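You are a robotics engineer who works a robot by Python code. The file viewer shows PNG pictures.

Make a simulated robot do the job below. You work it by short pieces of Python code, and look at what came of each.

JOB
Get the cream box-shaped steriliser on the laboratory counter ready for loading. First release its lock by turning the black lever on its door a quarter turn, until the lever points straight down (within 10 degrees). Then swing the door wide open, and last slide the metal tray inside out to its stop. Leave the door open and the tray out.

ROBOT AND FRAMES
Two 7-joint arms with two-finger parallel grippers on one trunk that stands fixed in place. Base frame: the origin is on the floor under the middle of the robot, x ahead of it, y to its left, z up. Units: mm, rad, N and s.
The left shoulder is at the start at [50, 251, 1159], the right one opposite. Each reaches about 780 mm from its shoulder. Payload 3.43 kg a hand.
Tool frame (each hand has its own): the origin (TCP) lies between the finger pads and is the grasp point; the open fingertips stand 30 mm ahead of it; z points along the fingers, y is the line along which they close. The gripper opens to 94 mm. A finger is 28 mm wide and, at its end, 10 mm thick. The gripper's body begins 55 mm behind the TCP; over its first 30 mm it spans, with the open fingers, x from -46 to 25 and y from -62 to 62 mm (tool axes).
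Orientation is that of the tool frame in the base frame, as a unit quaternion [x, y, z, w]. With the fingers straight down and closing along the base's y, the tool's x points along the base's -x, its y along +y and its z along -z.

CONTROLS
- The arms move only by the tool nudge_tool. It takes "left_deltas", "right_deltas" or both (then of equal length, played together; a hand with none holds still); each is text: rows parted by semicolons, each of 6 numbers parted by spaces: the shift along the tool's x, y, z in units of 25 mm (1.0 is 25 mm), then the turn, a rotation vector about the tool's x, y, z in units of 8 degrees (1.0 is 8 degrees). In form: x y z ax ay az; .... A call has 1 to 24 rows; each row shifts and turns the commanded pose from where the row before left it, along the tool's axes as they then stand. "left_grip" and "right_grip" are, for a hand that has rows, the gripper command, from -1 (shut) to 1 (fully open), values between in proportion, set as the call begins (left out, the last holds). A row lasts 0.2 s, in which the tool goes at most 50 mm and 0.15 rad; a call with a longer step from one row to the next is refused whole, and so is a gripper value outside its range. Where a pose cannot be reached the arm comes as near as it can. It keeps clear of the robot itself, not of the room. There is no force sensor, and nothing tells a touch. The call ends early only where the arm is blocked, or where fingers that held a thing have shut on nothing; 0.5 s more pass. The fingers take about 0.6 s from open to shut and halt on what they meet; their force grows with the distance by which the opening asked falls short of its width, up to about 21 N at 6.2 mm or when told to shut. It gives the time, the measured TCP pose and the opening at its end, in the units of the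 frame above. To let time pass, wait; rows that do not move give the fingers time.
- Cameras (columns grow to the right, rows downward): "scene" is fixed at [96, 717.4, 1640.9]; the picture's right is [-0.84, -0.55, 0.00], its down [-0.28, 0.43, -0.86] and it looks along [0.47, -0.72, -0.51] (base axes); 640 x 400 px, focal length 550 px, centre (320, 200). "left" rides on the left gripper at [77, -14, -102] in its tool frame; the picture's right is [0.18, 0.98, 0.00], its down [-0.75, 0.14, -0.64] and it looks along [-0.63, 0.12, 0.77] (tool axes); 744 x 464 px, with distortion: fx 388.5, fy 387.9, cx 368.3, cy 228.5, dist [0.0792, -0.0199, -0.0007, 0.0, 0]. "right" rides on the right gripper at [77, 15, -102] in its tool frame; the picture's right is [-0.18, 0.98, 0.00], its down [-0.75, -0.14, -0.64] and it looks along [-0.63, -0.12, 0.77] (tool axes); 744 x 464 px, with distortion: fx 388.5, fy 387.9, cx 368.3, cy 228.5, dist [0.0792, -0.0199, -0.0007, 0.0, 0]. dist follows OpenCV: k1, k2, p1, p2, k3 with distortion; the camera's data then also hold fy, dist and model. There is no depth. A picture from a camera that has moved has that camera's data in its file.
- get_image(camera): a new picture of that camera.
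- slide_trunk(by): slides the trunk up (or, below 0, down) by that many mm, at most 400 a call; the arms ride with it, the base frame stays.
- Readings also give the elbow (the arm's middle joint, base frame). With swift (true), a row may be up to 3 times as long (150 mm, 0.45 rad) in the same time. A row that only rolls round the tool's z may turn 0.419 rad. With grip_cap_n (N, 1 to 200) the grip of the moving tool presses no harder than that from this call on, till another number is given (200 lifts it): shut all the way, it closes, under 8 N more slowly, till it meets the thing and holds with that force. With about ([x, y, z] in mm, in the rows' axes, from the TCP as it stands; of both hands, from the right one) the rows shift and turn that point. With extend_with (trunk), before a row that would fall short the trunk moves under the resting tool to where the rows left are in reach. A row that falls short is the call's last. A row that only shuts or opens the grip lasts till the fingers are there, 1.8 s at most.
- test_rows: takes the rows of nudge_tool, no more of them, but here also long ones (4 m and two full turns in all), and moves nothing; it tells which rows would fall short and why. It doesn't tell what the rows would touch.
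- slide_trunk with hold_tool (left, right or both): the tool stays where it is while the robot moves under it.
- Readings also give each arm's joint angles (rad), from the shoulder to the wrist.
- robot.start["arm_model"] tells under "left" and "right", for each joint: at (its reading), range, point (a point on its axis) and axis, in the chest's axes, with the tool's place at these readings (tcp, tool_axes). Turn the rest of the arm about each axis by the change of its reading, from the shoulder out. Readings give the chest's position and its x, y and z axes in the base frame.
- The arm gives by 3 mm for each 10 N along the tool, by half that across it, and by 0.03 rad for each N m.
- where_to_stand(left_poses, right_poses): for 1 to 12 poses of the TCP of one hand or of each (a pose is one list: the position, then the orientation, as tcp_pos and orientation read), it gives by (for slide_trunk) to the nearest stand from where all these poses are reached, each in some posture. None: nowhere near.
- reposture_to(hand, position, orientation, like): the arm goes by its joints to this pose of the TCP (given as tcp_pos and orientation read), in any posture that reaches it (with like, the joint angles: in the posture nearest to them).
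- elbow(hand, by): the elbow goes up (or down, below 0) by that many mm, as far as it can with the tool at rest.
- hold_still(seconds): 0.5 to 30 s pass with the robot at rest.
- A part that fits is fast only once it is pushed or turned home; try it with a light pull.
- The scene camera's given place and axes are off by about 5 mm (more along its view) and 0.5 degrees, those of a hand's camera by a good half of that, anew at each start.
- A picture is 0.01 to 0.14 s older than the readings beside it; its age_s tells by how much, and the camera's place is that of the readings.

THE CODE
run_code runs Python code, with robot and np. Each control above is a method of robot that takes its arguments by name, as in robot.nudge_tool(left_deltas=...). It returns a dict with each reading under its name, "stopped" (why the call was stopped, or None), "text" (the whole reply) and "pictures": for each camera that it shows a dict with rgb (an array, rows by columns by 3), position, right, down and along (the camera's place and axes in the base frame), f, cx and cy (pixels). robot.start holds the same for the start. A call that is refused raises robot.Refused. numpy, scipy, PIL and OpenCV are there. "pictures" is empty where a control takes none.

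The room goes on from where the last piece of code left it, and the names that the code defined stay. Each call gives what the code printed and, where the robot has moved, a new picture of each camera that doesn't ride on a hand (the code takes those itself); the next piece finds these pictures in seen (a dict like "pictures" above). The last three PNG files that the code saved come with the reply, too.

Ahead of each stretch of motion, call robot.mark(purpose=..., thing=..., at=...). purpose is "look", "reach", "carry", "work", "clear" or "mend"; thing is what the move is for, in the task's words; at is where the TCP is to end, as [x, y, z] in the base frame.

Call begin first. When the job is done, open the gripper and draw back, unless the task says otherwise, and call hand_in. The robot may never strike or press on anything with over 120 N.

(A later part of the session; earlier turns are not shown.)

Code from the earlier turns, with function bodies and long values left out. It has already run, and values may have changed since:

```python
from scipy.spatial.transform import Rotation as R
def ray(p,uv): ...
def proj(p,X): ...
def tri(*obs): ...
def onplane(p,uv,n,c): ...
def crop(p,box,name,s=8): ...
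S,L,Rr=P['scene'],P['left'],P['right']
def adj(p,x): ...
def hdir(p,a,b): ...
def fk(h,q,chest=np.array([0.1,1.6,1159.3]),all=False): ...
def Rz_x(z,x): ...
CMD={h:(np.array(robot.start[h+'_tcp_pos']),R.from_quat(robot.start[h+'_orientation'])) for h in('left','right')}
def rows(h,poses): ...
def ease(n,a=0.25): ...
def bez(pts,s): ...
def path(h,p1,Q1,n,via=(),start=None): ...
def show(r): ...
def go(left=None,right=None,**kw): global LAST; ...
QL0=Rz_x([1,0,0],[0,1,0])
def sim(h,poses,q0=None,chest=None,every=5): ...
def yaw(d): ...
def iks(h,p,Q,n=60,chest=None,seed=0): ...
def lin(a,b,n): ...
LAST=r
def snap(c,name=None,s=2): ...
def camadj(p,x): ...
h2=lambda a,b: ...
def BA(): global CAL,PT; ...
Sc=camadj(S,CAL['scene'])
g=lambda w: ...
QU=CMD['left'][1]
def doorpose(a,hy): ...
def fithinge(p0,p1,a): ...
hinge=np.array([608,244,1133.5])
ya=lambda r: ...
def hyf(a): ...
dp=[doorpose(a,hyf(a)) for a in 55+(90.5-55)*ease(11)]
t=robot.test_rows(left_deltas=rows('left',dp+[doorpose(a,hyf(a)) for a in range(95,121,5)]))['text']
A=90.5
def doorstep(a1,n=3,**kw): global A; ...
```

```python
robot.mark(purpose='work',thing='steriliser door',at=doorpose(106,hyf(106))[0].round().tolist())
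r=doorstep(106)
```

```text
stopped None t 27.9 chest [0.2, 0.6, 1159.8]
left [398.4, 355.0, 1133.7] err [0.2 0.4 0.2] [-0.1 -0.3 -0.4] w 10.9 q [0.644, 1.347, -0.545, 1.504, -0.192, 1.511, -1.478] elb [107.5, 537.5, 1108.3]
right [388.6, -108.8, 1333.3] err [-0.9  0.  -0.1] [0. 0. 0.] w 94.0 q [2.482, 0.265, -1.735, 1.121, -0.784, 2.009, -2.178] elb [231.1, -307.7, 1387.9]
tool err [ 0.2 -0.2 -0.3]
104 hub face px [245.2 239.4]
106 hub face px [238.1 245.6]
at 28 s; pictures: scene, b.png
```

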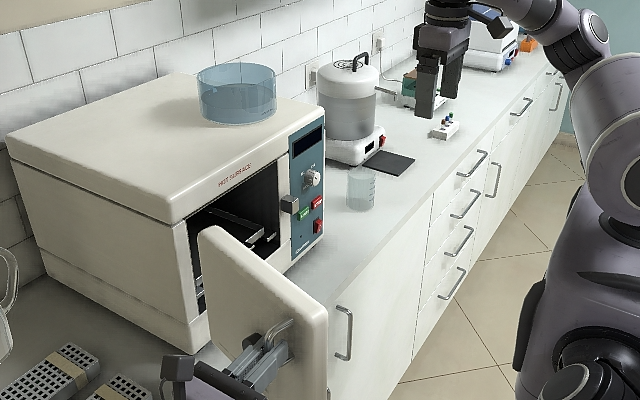

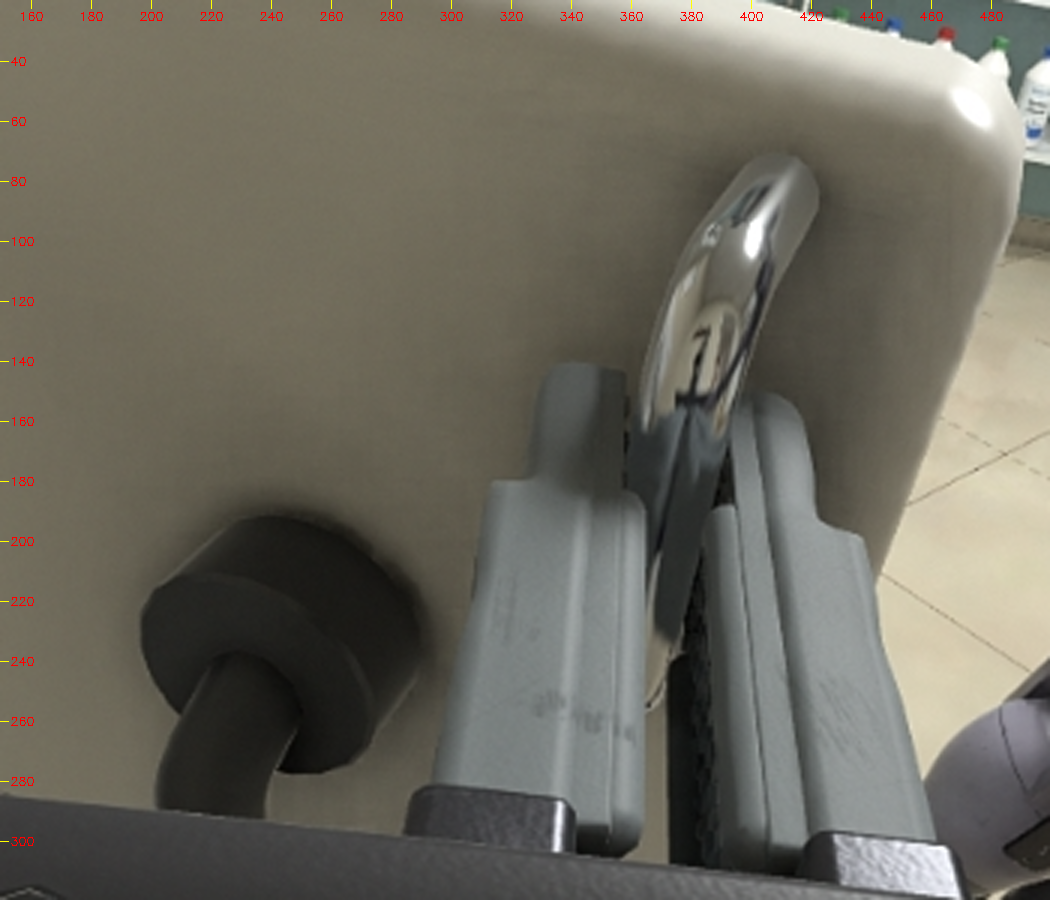

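```python
robot.mark(purpose='work',thing='steriliser door',at=doorpose(111,hyf(111))[0].round().tolist())
r=doorstep(111)
```

```text
stopped None t 28.9 chest [-0.9, -0.6, 1160.2]
left [406.8, 369.7, 1133.6] err [-1.1 -2.8  0.1] [ 0.1 -0.4 -0.6] w 10.9 q [0.716, 1.279, -0.55, 1.388, -0.246, 1.616, -1.438] elb [124.6, 532.9, 1098.9]
right [387.7, -109.0, 1334.2] err [-1.8 -0.2  0.8] [ 0.  -0.1 -0. ] w 94.0 q [2.482, 0.265, -1.735, 1.121, -0.784, 2.009, -2.178] elb [231.1, -307.7, 1387.9]
tool err [0.1 1.1 2.9]
109 hub face px [248.4 239.2]
111 hub face px [240.9 245.2]
at 29 s; pictures: scene, b.png
```

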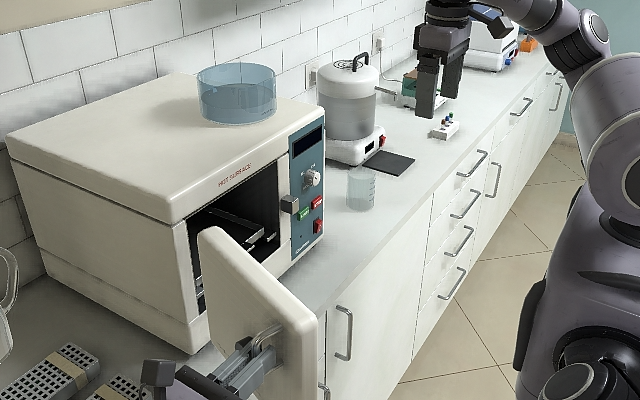

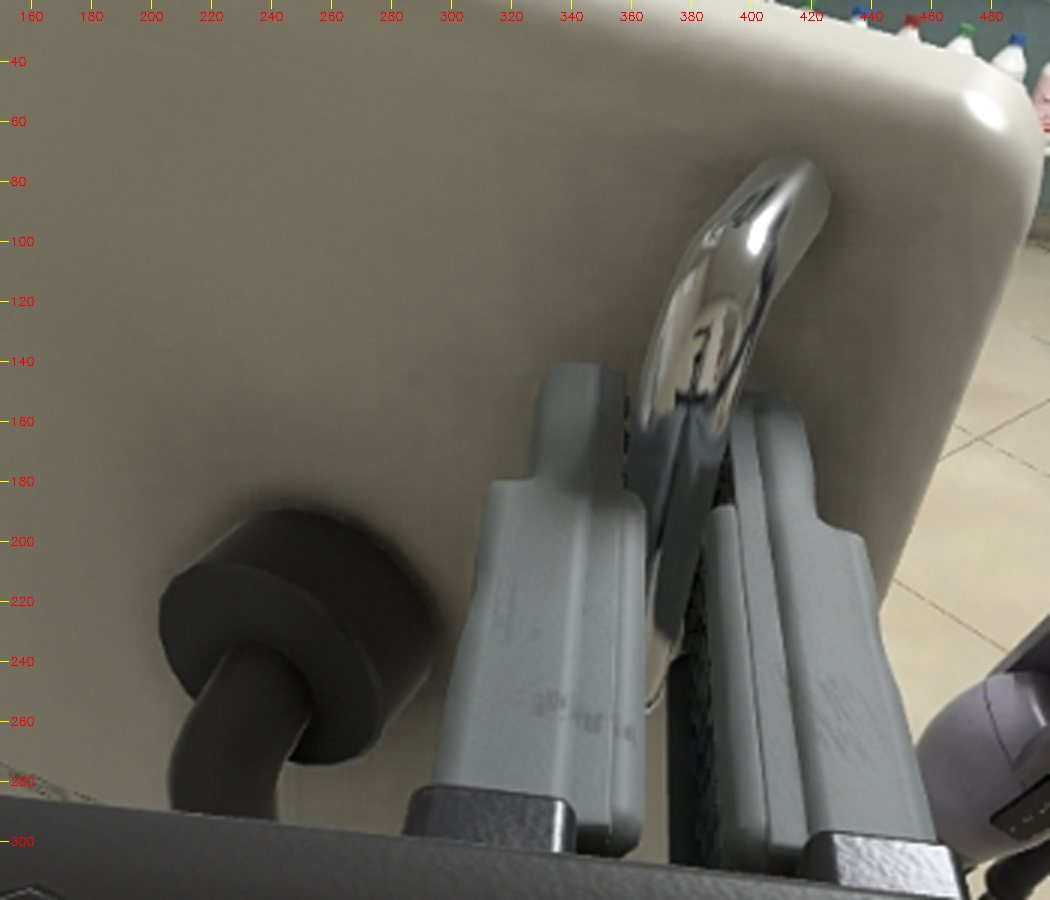

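```python
def avg(c,n=6):
    ps=[snap(c) for i in range(n)];p=dict(ps[0]);p['rgb']=np.mean([q['rgb'] for q in ps],0).astype(np.uint8);return p
def bright(p,gm=0.5):
    q=dict(p);q['rgb']=(255*(p['rgb']/255.)**gm).astype(np.uint8);return q
S10=snap('scene');R10=snap('right')
crop(bright(S10),(175,150,330,330),'a.png',7);crop(bright(R10),(440,130,744,300),'b.png',5)
```

```text
at 29 s; pictures: a.png, b.png
```

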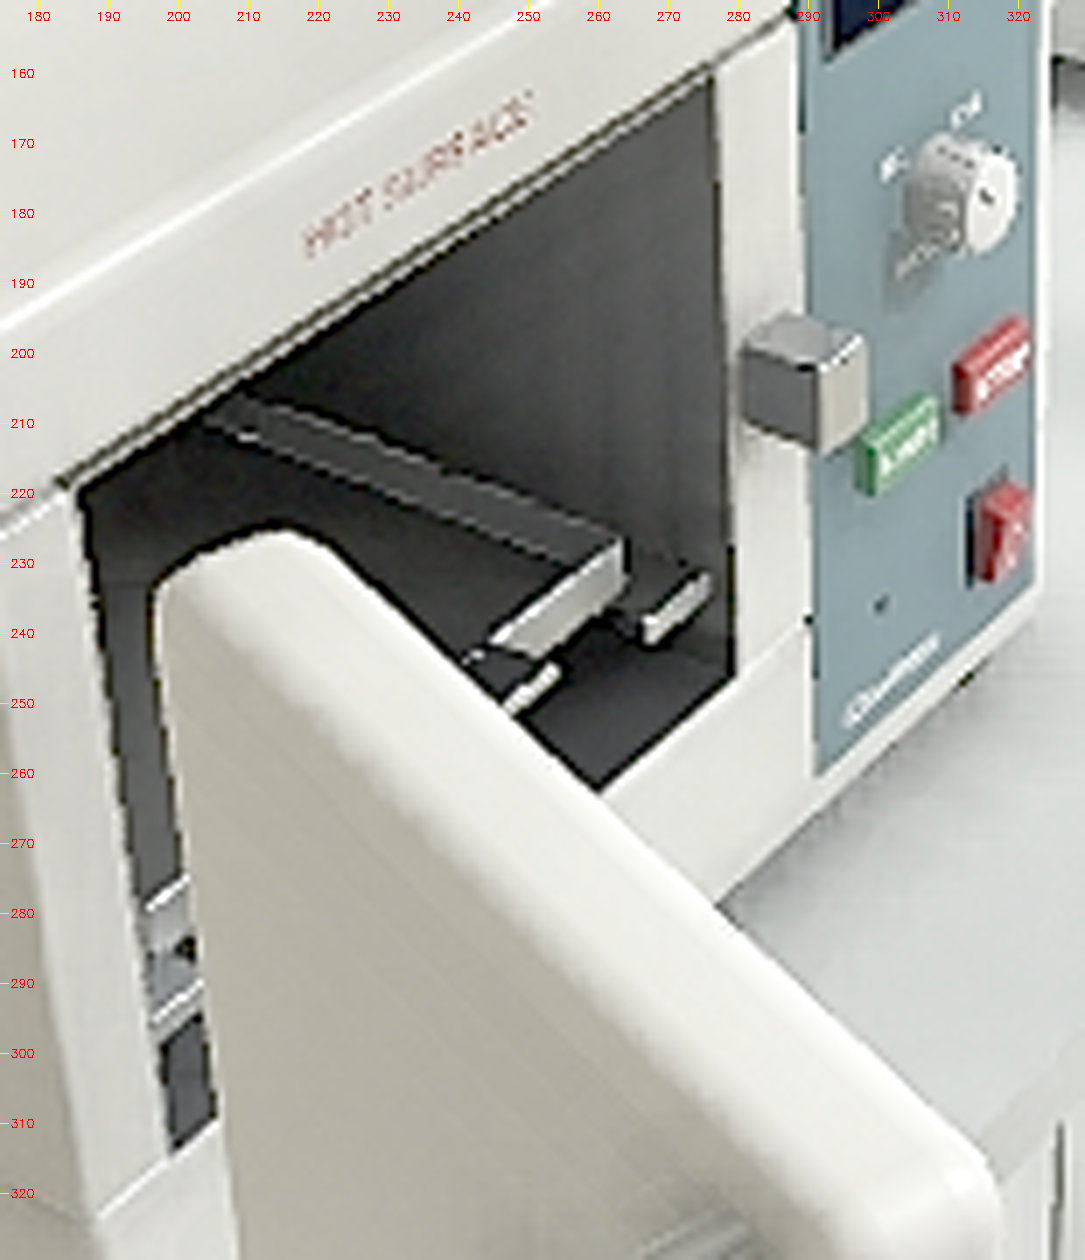

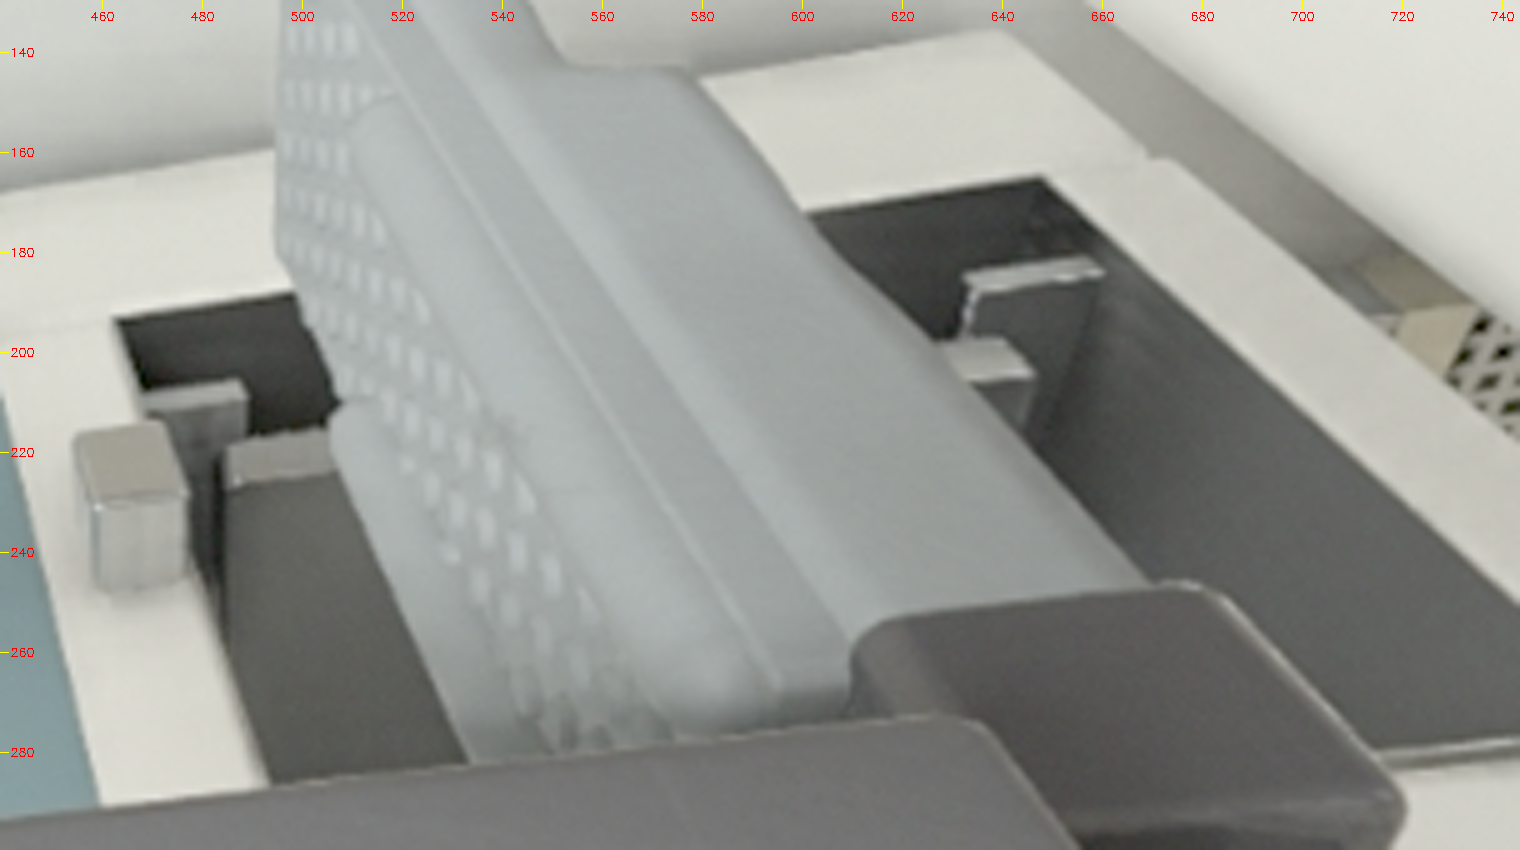

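```python
Rc=camadj(Rr,CAL['right'])
print('tray FR top',tri((Sc,(263,226.5)),(Rc,(485.5,226.5))))
T=tri((Sc,(263,226.5)),(Rc,(485.5,226.5)))[0]
print('tray FL top',onplane(Rc,(646,205),[0,0,1],T[2]))
print('tray FR bottom',tri((Sc,(263.5,234)),(Rc,(484,218))))
print('opening BR',tri((Sc,(279.3,246.3)),(Rc,(462,193))),'BL',onplane(Rc,(648.5,165),[1,0,0],651),'TR',onplane(Sc,(276.3,160),[1,0,0],651))
print('rail',tri((Sc,(267,239)),(Rc,(488.5,208.7))))
t1=onplane(Sc,(244,242),[1,0,0],T[0]);print('tab root',t1,'tab corner',onplane(Sc,(254,244.2),[0,1,0],t1[1]),onplane(Sc,(254,244.2),[0,0,1],T[2]))
```

```text
tray FR top (array([ 676.8,    2.3, 1020.8]), [0.0, 0.0])
tray FL top [ 677.4  198.9 1020.8]
tray FR bottom (array([ 675.2,    4. , 1004.3]), [0.1, 0.1])
opening BR (array([653.7, -18.8, 968.4]), [0.2, 0.2]) BL [651.  219.2 972.6] TR [ 651.   -15.  1169.5]
rail (array([ 661.9,   10.5, 1001.4]), [0.4, 0.4])
tab root [ 676.8   61.9 1018.6] tab corner [ 652.2   61.9 1023.3] [ 654.4   59.3 1020.8]
at 29 s; pictures: none, as the robot has not moved
```

```python
q0r=np.array(LAST['right_joint angles'])
W2=np.array([520,68,1035.])
for nm,Q in(('cam left',yaw(12)*QL0),('cam right',yaw(12)*Rz_x([1,0,0],[0,-1,0]))):
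    print(nm)
    so=iks('right',W2,Q,50)
    for q in sorted(so,key=lambda q:q[0]):
        tp=np.array([fk('right',q0r+(q-q0r)*s)[0] for s in np.linspace(0,1,21)])
        print(q.round(2),'elb',fk('right',q,all=True)[2][3].round(),'len',round(np.linalg.norm(np.diff(tp,axis=0),axis=1).sum()),'max x,y',tp[:,:2].max(0).round())
```

```text
cam left
[ 0.24 -0.4  -0.64  1.69 -0.9  -0.67  2.16] elb [ 129. -122.  901.] len 778 max x,y [521. 241.]
[ 0.24 -0.4  -0.64  1.69 -0.9  -0.68  2.16] elb [ 130. -123.  901.] len 777 max x,y [521. 241.]
[ 0.24 -0.4  -0.64  1.69  2.25  0.68 -0.98] elb [ 130. -123.  901.] len 799 max x,y [532.  70.]
[ 0.24 -0.4  -0.64  1.69  2.25  0.68 -0.98] elb [ 130. -123.  901.] len 798 max x,y [532.  70.]
[ 0.24 -0.4  -0.64  1.69 -0.9  -0.68  2.16] elb [ 131. -124.  901.] len 775 max x,y [521. 241.]
[ 0.24 -0.39 -0.65  1.69 -0.9  -0.68  2.17] elb [ 131. -124.  901.] len 774 max x,y [521. 241.]
[ 0.25 -0.39 -0.65  1.69  2.25  0.68 -0.97] elb [ 131. -125.  901.] len 797 max x,y [532.  70.]
[ 0.31 -0.32 -0.71  1.69  2.26  0.76 -0.88] elb [ 149. -143.  899.] len 780 max x,y [532.  70.]
[ 0.39 -0.23 -0.8   1.69  2.29  0.85 -0.77] elb [ 173. -167.  900.] len 761 max x,y [533.  70.]
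[ 0.5  -0.14 -0.91  1.69  2.34  0.96 -0.65] elb [ 201. -192.  909.] len 743 max x,y [534.  70.]
[ 0.59 -0.08 -0.99  1.69  2.38  1.03 -0.56] elb [ 223. -209.  919.] len 732 max x,y [535.  70.]
[ 0.6  -0.07 -1.01  1.69 -0.75 -1.05  2.6 ] elb [ 227. -212.  922.] len 610 max x,y [523. 208.]
[ 0.83  0.04 -1.24  1.69  2.52  1.21 -0.32] elb [ 274. -242.  963.] len 716 max x,y [536.  70.]
[ 0.95  0.07 -1.36  1.69 -0.55 -1.28  2.93] elb [ 294. -251.  988.] len 551 max x,y [530. 184.]
[ 1.31  0.08 -1.73  1.69 -0.3  -1.44 -3.  ] elb [ 338. -254. 1080.] len 536 max x,y [537. 172.]
[ 1.32  0.08 -1.74  1.69 -0.29 -1.44 -2.99] elb [ 338. -254. 1082.] len 536 max x,y [537. 172.]
[ 1.34  0.08 -1.76  1.69 -0.27 -1.45 -2.97] elb [ 340. -253. 1089.] len 536 max x,y [537. 172.]
[ 1.38  0.07 -1.79  1.69 -0.25 -1.46 -2.94] elb [ 342. -251. 1097.] len 536 max x,y [538. 172.]
[ 1.47  0.04 -1.89  1.69 -0.17 -1.48 -2.84] elb [ 346. -244. 1123.] len 537 max x,y [539. 172.]
[ 1.97 -0.29 -2.4   1.69 -2.83  1.44  0.93] elb [ 315. -152. 1256.] len 459 max x,y [567.  70.]
cam right
[ 0.24 -0.4  -0.64  1.69  2.25  0.68  2.16] elb [ 130. -123.  901.] len 799 max x,y [532.  70.]
[ 0.24 -0.4  -0.64  1.69 -0.9  -0.68 -0.98] elb [ 130. -123.  901.] len 776 max x,y [521. 241.]
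[ 0.25 -0.39 -0.65  1.69 -0.89 -0.69 -0.96] elb [ 133. -126.  901.] len 770 max x,y [521. 240.]
[ 0.25 -0.38 -0.65  1.69 -0.89 -0.69 -0.96] elb [ 133. -127.  901.] len 769 max x,y [521. 240.]
[ 0.26 -0.38 -0.66  1.69 -0.89 -0.7  -0.96] elb [ 135. -128.  900.] len 766 max x,y [521. 240.]
[ 0.3  -0.33 -0.7   1.69  2.26  0.75  2.25] elb [ 147. -141.  899.] len 782 max x,y [532.  70.]
[ 0.36 -0.27 -0.76  1.69 -0.87 -0.81 -0.82] elb [ 163. -157.  899.] len 708 max x,y [521. 231.]
[ 0.36 -0.27 -0.76  1.69 -0.87 -0.81 -0.82] elb [ 163. -157.  899.] len 708 max x,y [521. 231.]
[ 0.4  -0.23 -0.81  1.69 -0.85 -0.86 -0.76] elb [ 175. -169.  901.] len 686 max x,y [521. 227.]
[ 0.48 -0.16 -0.88  1.69 -0.82 -0.93 -0.67] elb [ 195. -187.  906.] len 653 max x,y [521. 220.]
[ 0.55 -0.11 -0.95  1.69 -0.78 -1.   -0.6 ] elb [ 213. -202.  914.] len 627 max x,y [522. 213.]
[ 0.61 -0.07 -1.02  1.69 -0.75 -1.05 -0.53] elb [ 228. -213.  922.] len 609 max x,y [523. 208.]
[ 0.64 -0.05 -1.05  1.69 -0.73 -1.08 -0.5 ] elb [ 235. -218.  928.] len 601 max x,y [524. 205.]
[ 0.76  0.01 -1.17  1.69 -0.67 -1.17 -0.38] elb [ 261. -235.  949.] len 575 max x,y [525. 195.]
[ 0.99  0.08 -1.4   1.69 -0.53 -1.3  -0.17] elb [ 301. -254.  998.] len 548 max x,y [531. 181.]
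[ 1.05  0.09 -1.46  1.69 -0.49 -1.33 -0.11] elb [ 310. -256. 1012.] len 544 max x,y [532. 179.]
[ 1.31  0.08 -1.73  1.69  2.84  1.44 -3.  ] elb [ 338. -254. 1081.] len 722 max x,y [535.  70.]
[ 1.33  0.08 -1.74  1.69  2.85  1.44 -2.98] elb [ 339. -254. 1084.] len 722 max x,y [535.  70.]
[ 1.33  0.08 -1.75  1.69  2.86  1.44 -2.98] elb [ 339. -253. 1085.] len 723 max x,y [535.  70.]
[ 1.33  0.08 -1.75  1.69  2.86  1.44 -2.98] elb [ 339. -253. 1085.] len 723 max x,y [535.  70.]
at 29 s; pictures: none, as the robot has not moved
```

```python
QR=Rz_x([1,0,0],[0,-1,0]);QT=yaw(12)*QR
W2=np.array([520,20,1050.])
qt2=sim('right',[(W2,QT)],[0.8,0.1,-1.2,1.69,-0.6,-1.2,-0.3])
def boxd(p,lo,hi):return np.linalg.norm(np.maximum(0,np.maximum(np.array(lo)-p,p-np.array(hi))))
def doord(p):
    l=yaw(110).apply(p-np.array([608,244,0]));return boxd(l,[0,-254,955],[42,0,1183])
for s in np.linspace(0,1,11):
    p,Ro,pts=fk('right',q0r+(qt2-q0r)*s,all=True)
    K=[p+Ro@np.array(k) for k in[(14,57,30),(-14,57,30),(14,-57,30),(-14,-57,30),(100,15,-102),(-46,62,-55),(-46,-62,-55)]]
    print(p.round(),Ro[:,2].round(2),'door',round(min(map(doord,K))),'body',round(min(boxd(k,[625,-185,880],[1020,250,1290]) for k in K)))
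G=np.array([642,100,1019.])
seq=lin((W2,QT),(G,QT),5)+lin((G,QT),(G-[250,0,0],QT),10)
sim('right',seq,qt2,every=1)
lp=path('left',[345,430,1133.5],yaw(-75)*QU,7,via=[CMD['left'][0]+[0,50,0]])
print(np.array([p for p,_ in lp]).round(),robot.test_rows(left_deltas=rows('left',lp))['text']);sim('left',lp)
```

```text
0 [ 520.   20. 1050.] [ 0.82  0.18 -1.19  1.85 -0.55 -1.21 -0.37] elb [ 271. -288.  964.] err 0.0
[ 389. -107. 1334.] [ 0.  0. -1.] door 328 body 214
[ 420.  -38. 1278.] [-0.02  0.26 -0.97] door 237 body 162
[ 433.   29. 1237.] [-0.06  0.52 -0.85] door 163 body 129
[ 437.   88. 1212.] [-0.1   0.74 -0.66] door 107 body 113
[ 440.  132. 1201.] [-0.08  0.91 -0.41] door 71 body 105
[ 448.  158. 1199.] [ 0.    0.99 -0.14] door 50 body 102
[ 464.  164. 1197.] [0.17 0.98 0.1 ] door 43 body 98
[ 487.  150. 1186.] [0.4  0.88 0.26] door 54 body 72
[ 511.  119. 1158.] [0.65 0.7  0.3 ] door 72 body 52
[ 525.   74. 1111.] [0.86 0.47 0.2 ] door 109 body 50
[ 521.   22. 1049.] [0.98 0.21 0.  ] door 169 body 72
0 [ 544.   36. 1044.] [ 0.85  0.13 -1.18  1.72 -0.56 -1.15 -0.33] elb [ 278. -271.  970.] err 0.0
1 [ 569.   52. 1038.] [ 0.88  0.06 -1.18  1.57 -0.57 -1.08 -0.29] elb [ 285. -252.  977.] err 0.0
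2 [ 593.   68. 1031.] [ 0.92 -0.01 -1.18  1.41 -0.59 -1.   -0.24] elb [ 290. -232.  986.] err 0.0
3 [ 618.   84. 1025.] [ 0.96 -0.08 -1.18  1.22 -0.62 -0.93 -0.18] elb [ 295. -208.  997.] err 0.0
4 [ 642.  100. 1019.] [ 1.01 -0.18 -1.18  1.01 -0.66 -0.84 -0.09] elb [ 299. -181. 1013.] err 0.0
5 [ 617.  100. 1019.] [ 0.96 -0.14 -1.19  1.15 -0.65 -0.92 -0.14] elb [ 293. -193. 1000.] err 0.0
6 [ 592.  100. 1019.] [ 0.92 -0.11 -1.21  1.27 -0.65 -0.99 -0.18] elb [ 288. -201.  988.] err 0.0
7 [ 567.  100. 1019.] [ 0.88 -0.09 -1.22  1.38 -0.66 -1.07 -0.22] elb [ 281. -207.  978.] err 0.0
8 [ 542.  100. 1019.] [ 0.85 -0.07 -1.24  1.48 -0.67 -1.13 -0.25] elb [ 275. -212.  969.] err 0.0
9 [ 517.  100. 1019.] [ 0.81 -0.06 -1.27  1.56 -0.69 -1.2  -0.27] elb [ 268. -215.  961.] err 0.0
10 [ 492.  100. 1019.] [ 0.78 -0.05 -1.29  1.64 -0.71 -1.26 -0.3 ] elb [ 261. -217.  953.] err 0.0
11 [ 467.  100. 1019.] [ 0.74 -0.05 -1.32  1.71 -0.74 -1.32 -0.32] elb [ 253. -217.  946.] err 0.0
12 [ 442.  100. 1019.] [ 0.71 -0.05 -1.36  1.78 -0.77 -1.38 -0.34] elb [ 246. -217.  939.] err 0.0
13 [ 417.  100. 1019.] [ 0.68 -0.06 -1.4   1.83 -0.81 -1.44 -0.36] elb [ 238. -215.  932.] err 0.0
14 [ 392.  100. 1019.] [ 0.65 -0.07 -1.44  1.88 -0.85 -1.5  -0.38] elb [ 230. -212.  926.] err 0.0
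[[ 408.  378. 1134.]
 [ 405.  392. 1134.]
 [ 398.  406. 1134.]
 [ 386.  417. 1134.]
 [ 369.  425. 1134.]
 [ 352.  429. 1134.]
 [ 345.  430. 1134.]] every row is in reach
4 [ 369.  425. 1134.] [ 0.51  1.68 -0.7   1.49  0.12  1.52 -1.75] elb [  53.  548. 1184.] err 0.0
6 [ 345.  430. 1134.] [ 0.52  1.83 -0.86  1.58  0.25  1.5  -1.89] elb [  30.  542. 1220.] err 0.0
at 29 s; pictures: scene
```

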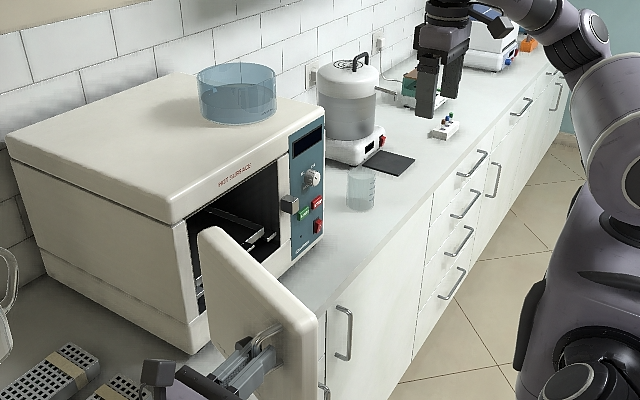

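```python
pe=np.array([402,447,1133.5])
lp=path('left',pe,yaw(-87)*QU,5)
print(robot.test_rows(left_deltas=rows('left',lp))['text'])
robot.mark(purpose='clear',thing='steriliser door handle',at=pe.tolist())
r=go(left=[CMD['left']],left_grip=1,grip_cap_n=200)
r=go(left=lp)
W2=np.array([505,12,1050.])
qt2=sim('right',[(W2,QT)],qt2)
robot.mark(purpose='reach',thing='metal tray',at=[642,100,1019])
r=robot.reposture_to(hand='right',position=W2.tolist(),orientation=QT.as_quat().tolist(),like=qt2.tolist())
CMD['right']=(W2,QT);LAST=r;show(r)
L11=snap('left','a.png',1);R11=snap('right','b.png')
```

```text
every row is in reach
stopped None t 30.2 chest [-0.3, 0.4, 1158.4]
left [408.7, 372.3, 1132.6] err [ 0.8 -0.2 -0.9] [-0.1 -0.1  0.1] w 94.0 q [0.71, 1.281, -0.548, 1.384, -0.243, 1.613, -1.438] elb [126.3, 534.2, 1097.0]
right [389.6, -109.6, 1333.0] err [ 0.1 -0.8 -0.4] [0. 0. 0.] w 94.0 q [2.482, 0.265, -1.735, 1.121, -0.784, 2.009, -2.178] elb [231.1, -307.7, 1387.9]
stopped None t 31.6 chest [-0.4, 0.3, 1158.4]
left [402.7, 447.3, 1133.6] err [0.7 0.3 0.1] [-0.2 -0.2 -0.1] w 94.0 q [0.742, 1.293, -0.522, 1.126, -0.255, 1.815, -1.447] elb [124.9, 536.6, 1104.9]
right [389.5, -109.7, 1333.1] err [ 0.  -0.9 -0.3] [0. 0. 0.] w 94.0 q [2.482, 0.265, -1.735, 1.121, -0.784, 2.009, -2.178] elb [231.1, -307.7, 1387.9]
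0 [ 505.   12. 1050.] [ 0.8   0.22 -1.19  1.93 -0.56 -1.25 -0.39] elb [ 266. -296.  959.] err 0.0
stopped None t 36.4 chest [0.4, 0.8, 1158.3]
left [402.9, 447.5, 1132.7] err [ 0.9  0.5 -0.8] [-0.1 -0.  -0.1] w 94.0 q [0.744, 1.292, -0.522, 1.126, -0.257, 1.815, -1.445] elb [124.7, 534.5, 1102.3]
right [504.7, 10.4, 1049.5] err [-0.3 -1.6 -0.5] [ 0.1 -0.1 -0.2] w 94.0 q [1.201, 0.286, -1.588, 1.93, -0.375, -1.438, -0.009] elb [321.9, -316.3, 1054.6]
at 36 s; pictures: scene, a.png, b.png
```

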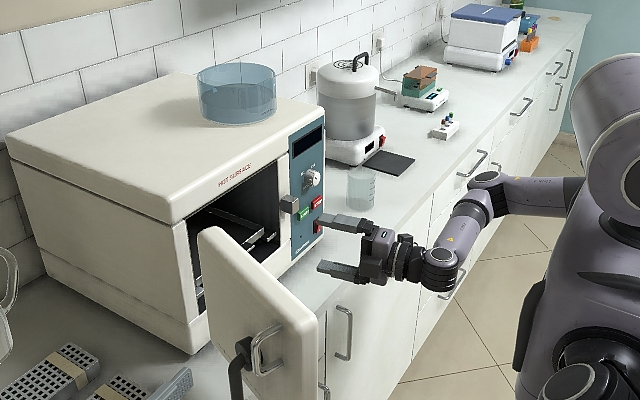

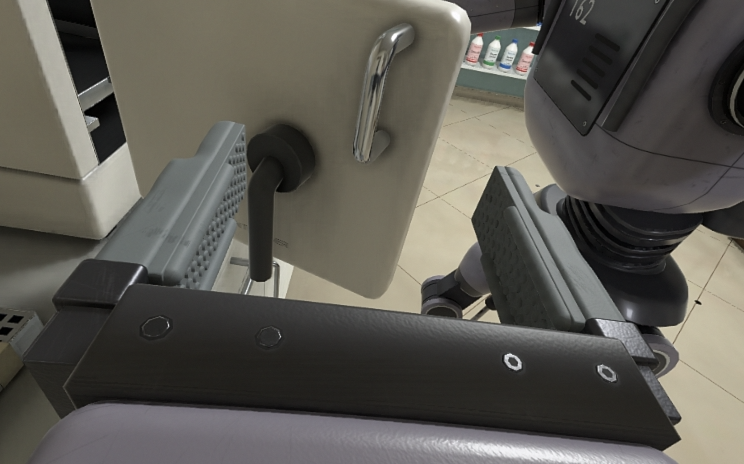

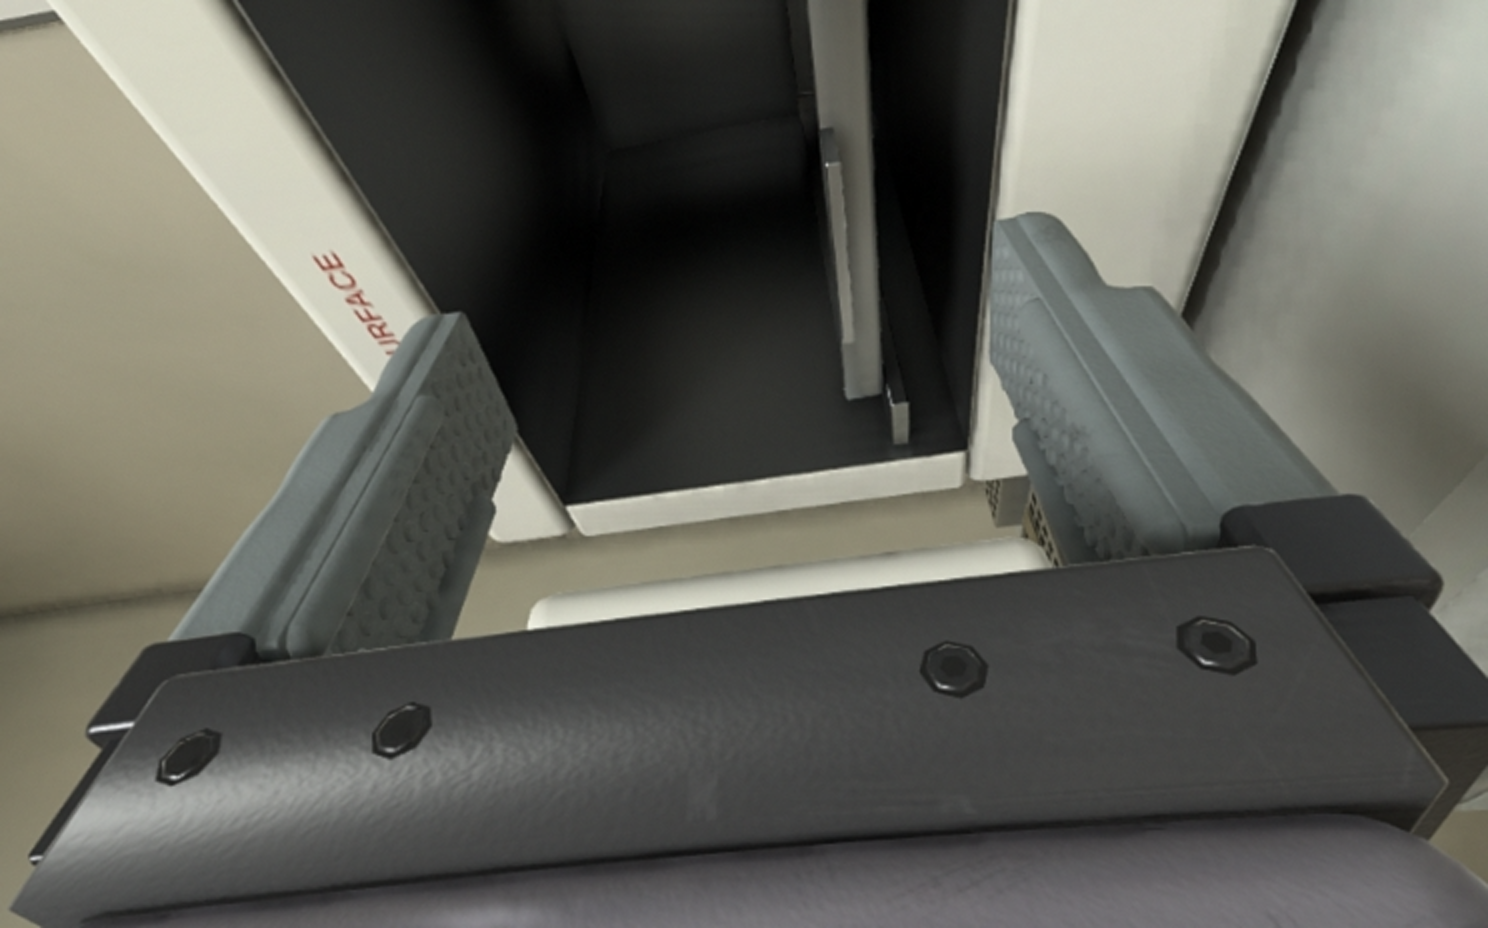

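```python
R11c=camadj(R11,CAL['right'])
crop(bright(R11,0.7),(380,40,480,230),'a.png',6)
print('tab corner R',tri((Sc,(254,244.2)),(R11c,h2(826,163))),'root',tri((Sc,(244,241.5)),(R11c,h2(820,130))))
print('FL top',tri((Rc,(646,205)),(R11c,h2(847,400))))
for x in(655,658):print(x,[onplane(R11c,h2(*uv),[1,0,0],x) for uv in[(826,163),(839,161),(843,344),(854,342)]])
G=np.array([642,100,1018.]);QG=yaw(8)*QR
ap=path('right',G-[38,4,0],QG,7,via=[[550,85,1020]])
print(robot.test_rows(right_deltas=rows('right',ap+[(G,QG)]+lin((G,QG),(G-[280,0,0],QG),7)))['text'])
sim('right',ap+[(G,QG)]+lin((G,QG),(G-[280,0,0],QG),7),every=2)
```

```text
tab corner R (array([ 653.2,   60.6, 1023.7]), [1.4, 1.4]) root (array([ 675.8,   62.6, 1023.1]), [2.0, 2.0])
FL top (array([ 673.8,  195.8, 1025. ]), [0.2, 0.2])
655 [array([ 655. ,   60.8, 1024.8]), array([ 655. ,   61. , 1020.6]), array([ 655. ,  140.9, 1025.1]), array([ 655. ,  140.7, 1020.6])]
658 [array([ 658. ,   62.6, 1024.6]), array([ 658. ,   62.8, 1020.4]), array([ 658. ,  143.8, 1024.9]), array([ 658. ,  143.6, 1020.4])]
right hand would fall short: row 15 (row 15: the arm would meet the robot's body; short by 6.0 mm and 0.0 rad; the last pose is in reach with the trunk moved by -300.0 mm; with extend_with the robot looks for a place from which the rows are in reach)
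1 [ 525.   40. 1038.] [ 1.2   0.18 -1.59  1.77 -0.38 -1.4   0.01] elb [ 326. -285. 1049.] err 0.0
3 [ 562.   77. 1024.] [ 1.19  0.03 -1.59  1.49 -0.39 -1.3   0.06] elb [ 327. -239. 1048.] err 0.0
5 [ 598.   95. 1018.] [ 1.2  -0.08 -1.58  1.24 -0.39 -1.2   0.1 ] elb [ 326. -207. 1053.] err 0.0
7 [ 642.  100. 1018.] [ 1.23 -0.17 -1.57  0.98 -0.39 -1.03  0.16] elb [ 324. -181. 1062.] err 0.0
9 [ 562.  100. 1018.] [ 1.18 -0.07 -1.59  1.37 -0.4  -1.32  0.07] elb [ 323. -209. 1045.] err 0.0
11 [ 482.  100. 1018.] [ 1.12 -0.05 -1.64  1.64 -0.45 -1.57  0.01] elb [ 317. -214. 1029.] err 0.0
13 [ 402.  100. 1018.] [ 1.07 -0.1  -1.72  1.83 -0.52 -1.82 -0.05] elb [ 306. -200. 1014.] err 0.0
14 [ 362.  100. 1018.] [ 1.04 -0.15 -1.76  1.9  -0.56 -1.94 -0.08] elb [ 299. -186. 1006.] err 0.0
at 36 s; pictures: scene, a.png
```

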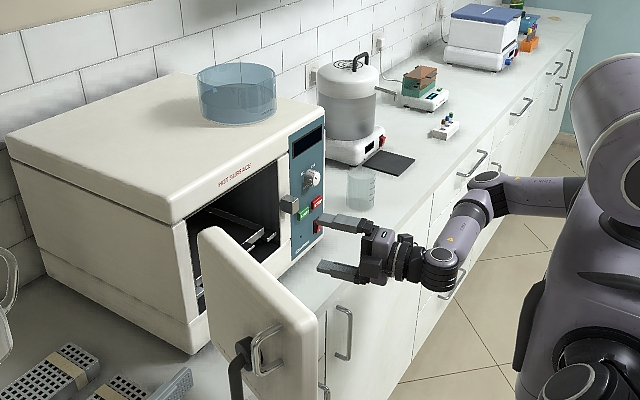

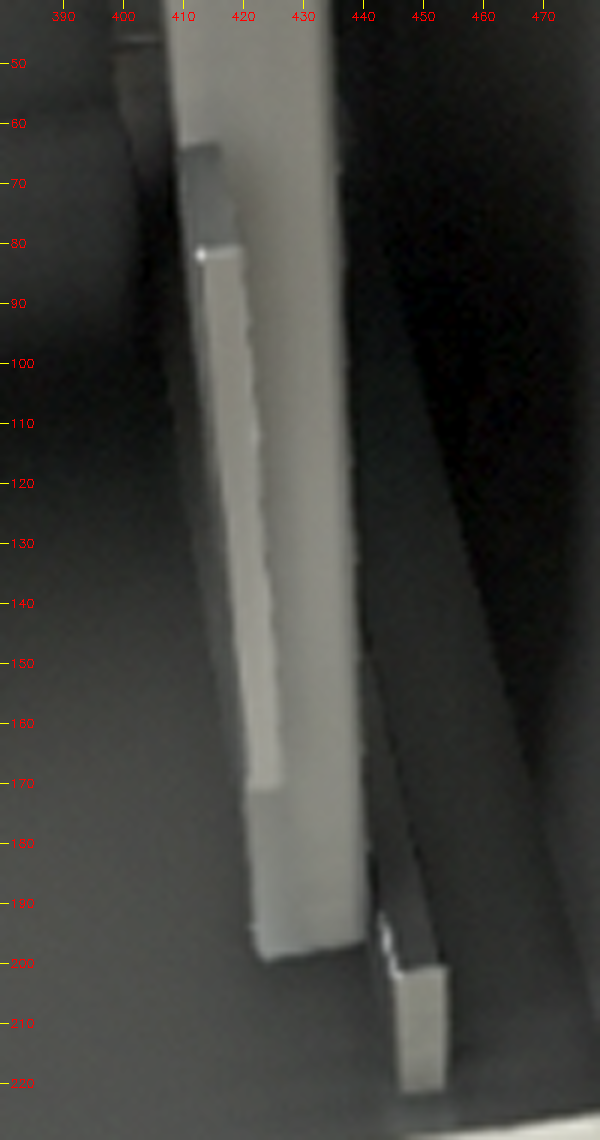

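```python
G=np.array([640,100,1022.5]);QG=yaw(6)*QR
robot.mark(purpose='reach',thing='metal tray',at=G.tolist())
r=go(right=path('right',G-[30,3,0],QG,7,via=[[550,85,1024]]),right_grip=g(28))
R12=snap('right');R12c=camadj(R12,CAL['right'])
crop(bright(R12,0.7),(280,20,480,300),'a.png',4)
for X in([653,60,1024.5],[653,60,1020.5],[674,60,1024.5],[653,140,1024.5]):print(X,proj(R12c,X).round(1))
```

```text
stopped None t 38.2 chest [0.4, 0.8, 1158.0]
left [402.8, 447.5, 1133.0] err [ 0.8  0.5 -0.5] [-0.1 -0.1 -0. ] w 94.0 q [0.744, 1.292, -0.522, 1.126, -0.257, 1.815, -1.443] elb [124.7, 534.5, 1102.3]
right [609.9, 98.1, 1022.7] err [-0.1  1.1  0.2] [0.  0.2 0. ] w 28.3 q [1.211, -0.131, -1.56, 1.147, -0.387, -1.189, 0.101] elb [322.9, -193.6, 1052.8]
[653, 60, 1024.5] [330.6  44. ]
[653, 60, 1020.5] [342.6  41.6]
[674, 60, 1024.5] [333.2  20.5]
[653, 140, 1024.5] [373.3 217.7]
at 38 s; pictures: scene, a.png
```

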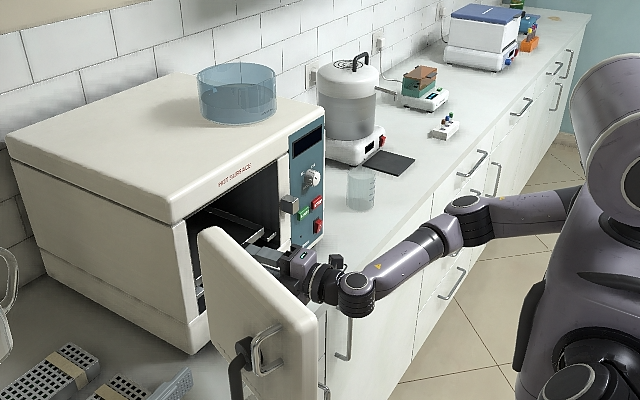

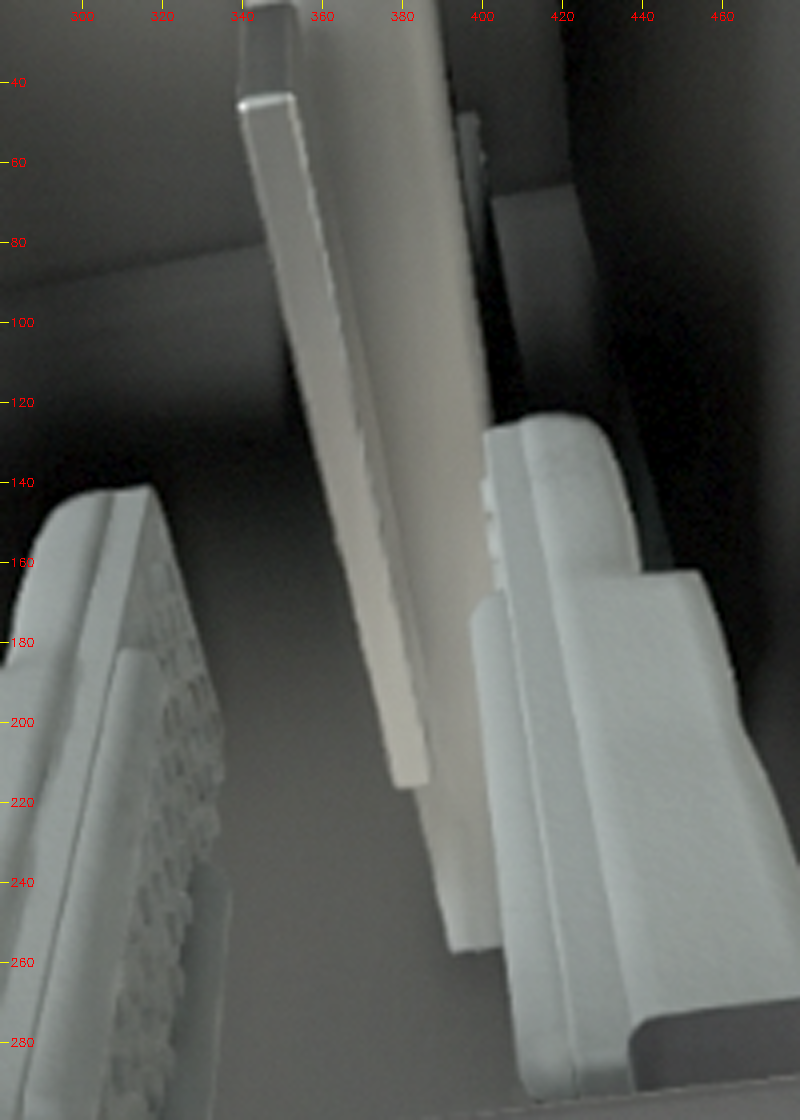

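```python
Tp,Tq=np.array(LAST['right_tcp_pos']),R.from_quat(LAST['right_orientation'])
print([proj(R12c,Tp+Tq.apply([13.8,s*15,30.3])).round(1) for s in(-1,1)],onplane(R12c,(346,44.5),[1,0,0],653),onplane(R12c,(382,216),[1,0,0],653))
G=np.array([640,100,1019.8])
r=go(right=path('right',G,QG,4))
r=go(right=[CMD['right']],right_grip=-1)
R13=snap('right','a.png')
print(robot.test_rows(right_deltas=rows('right',lin((G,QG),(G-[280,0,0],QG),14)))['text'])
```

```text
[array([313.3, 142.9]), array([395.7, 128.9])] [ 653.    61.1 1019.6] [ 653.   139.8 1020.2]
stopped None t 39.5 chest [0.4, 0.7, 1158.0]
left [402.9, 447.4, 1133.0] err [ 0.9  0.4 -0.5] [-0.1 -0.1 -0.3] w 94.0 q [0.744, 1.292, -0.522, 1.126, -0.257, 1.815, -1.443] elb [124.7, 534.5, 1102.3]
right [640.5, 98.4, 1019.6] err [ 0.5 -1.6 -0.2] [0.  0.2 0. ] w 28.3 q [1.225, -0.192, -1.546, 0.958, -0.398, -1.065, 0.14] elb [321.0, -173.0, 1060.6]
stopped None t 40.4 chest [0.2, 0.6, 1158.1]
left [402.7, 447.3, 1133.1] err [ 0.7  0.3 -0.4] [-0.2 -0.2 -0.1] w 94.0 q [0.744, 1.292, -0.522, 1.126, -0.257, 1.815, -1.445] elb [124.7, 534.5, 1102.3]
right [640.0, 99.2, 1021.1] err [ 0.  -0.8  1.3] [-0.1  0.1  0. ] w 4.9 q [1.225, -0.192, -1.546, 0.958, -0.398, -1.065, 0.138] elb [322.4, -172.3, 1062.3]
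right hand would fall short: row 14 (row 14: the arm would meet the robot's body; short by 10.0 mm and 0.0 rad; the last pose is in reach with the trunk moved by -300.0 mm; with extend_with the robot looks for a place from which the rows are in reach)
at 40 s; pictures: scene, a.png
```

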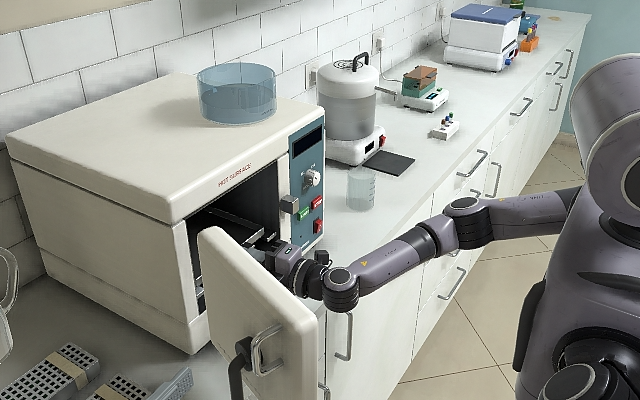

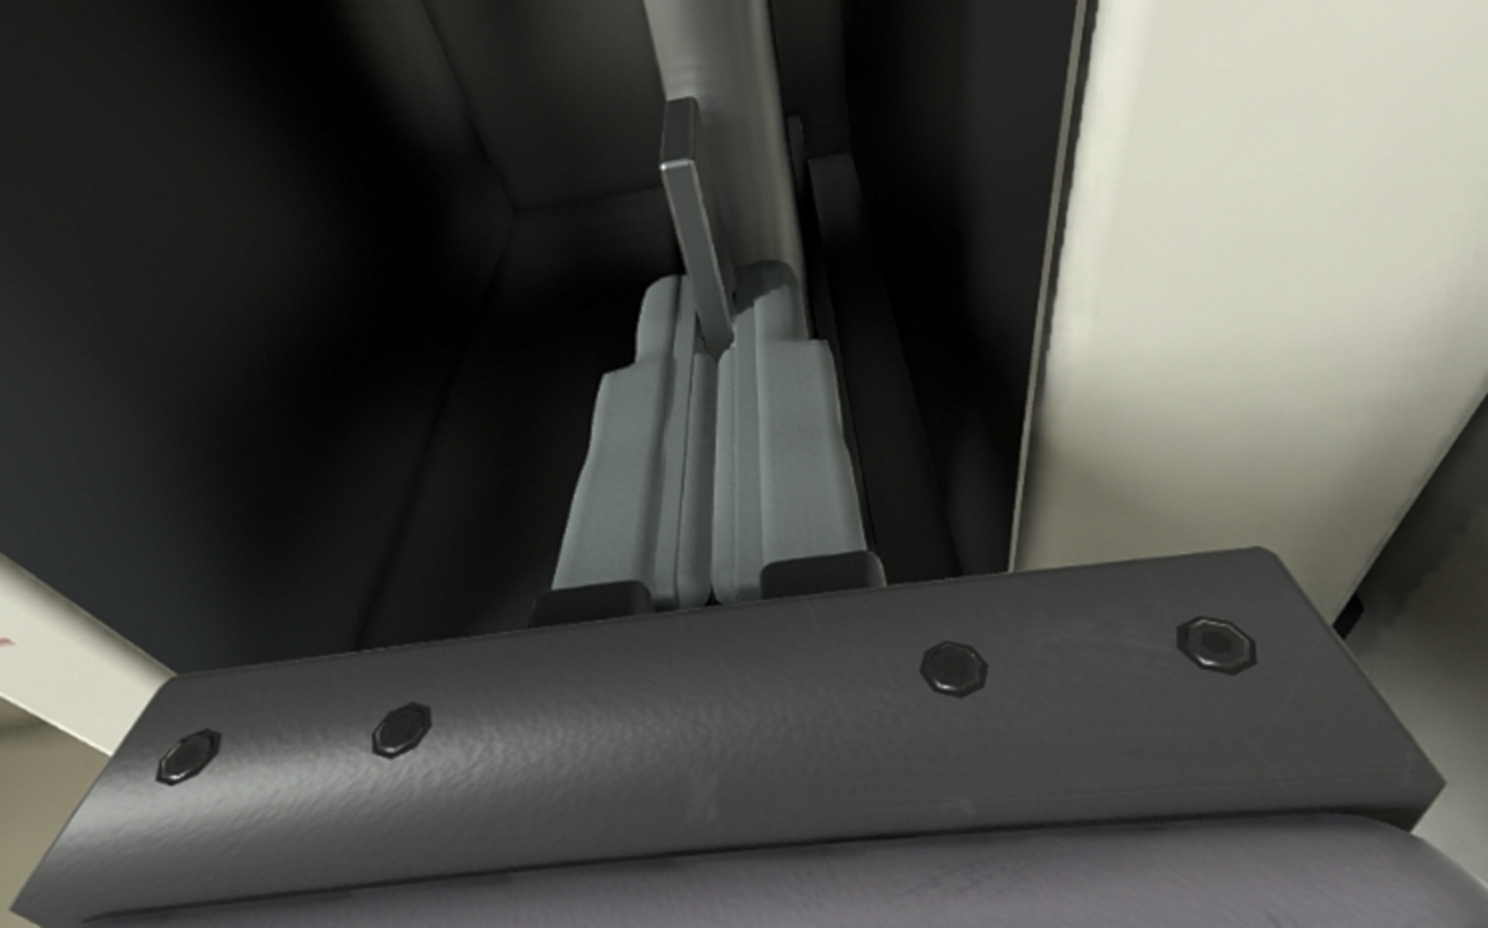

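```python
R13c=camadj(R13,CAL['right'])
print('chamber back',onplane(R13c,h2(515,210),[0,1,0],218),'rail end',onplane(R13c,h2(850,153),[0,1,0],218))
G=np.array([640,99.6,1020.3]);D=0
robot.mark(purpose='work',thing='metal tray',at=[470,100,1020])
def pull(d1,n,e=False,**kw):
    global D
    ss=ease(n) if e else np.arange(1,n+1)/n
    r=go(right=[(G-[D+(d1-D)*s,0,0],QG) for s in ss],**kw);D=d1
    p=snap('right','a.png');return r,p
r,R14=pull(110,10,True)
```

```text
chamber back [ 979.3  218.  1168.5] rail end [974.5 218.  972.9]
stopped None t 42.8 chest [0.5, 0.9, 1158.6]
left [403.0, 447.5, 1132.8] err [ 1.   0.5 -0.7] [-0.3 -0.2 -0.2] w 94.0 q [0.742, 1.292, -0.522, 1.126, -0.257, 1.815, -1.445] elb [124.7, 534.5, 1102.3]
right [530.1, 99.9, 1019.7] err [ 0.1  0.3 -0.6] [-0.1  0.1  0. ] w 4.9 q [1.143, -0.079, -1.587, 1.468, -0.429, -1.449, 0.024] elb [317.8, -207.1, 1033.7]
at 43 s; pictures: scene, a.png
```

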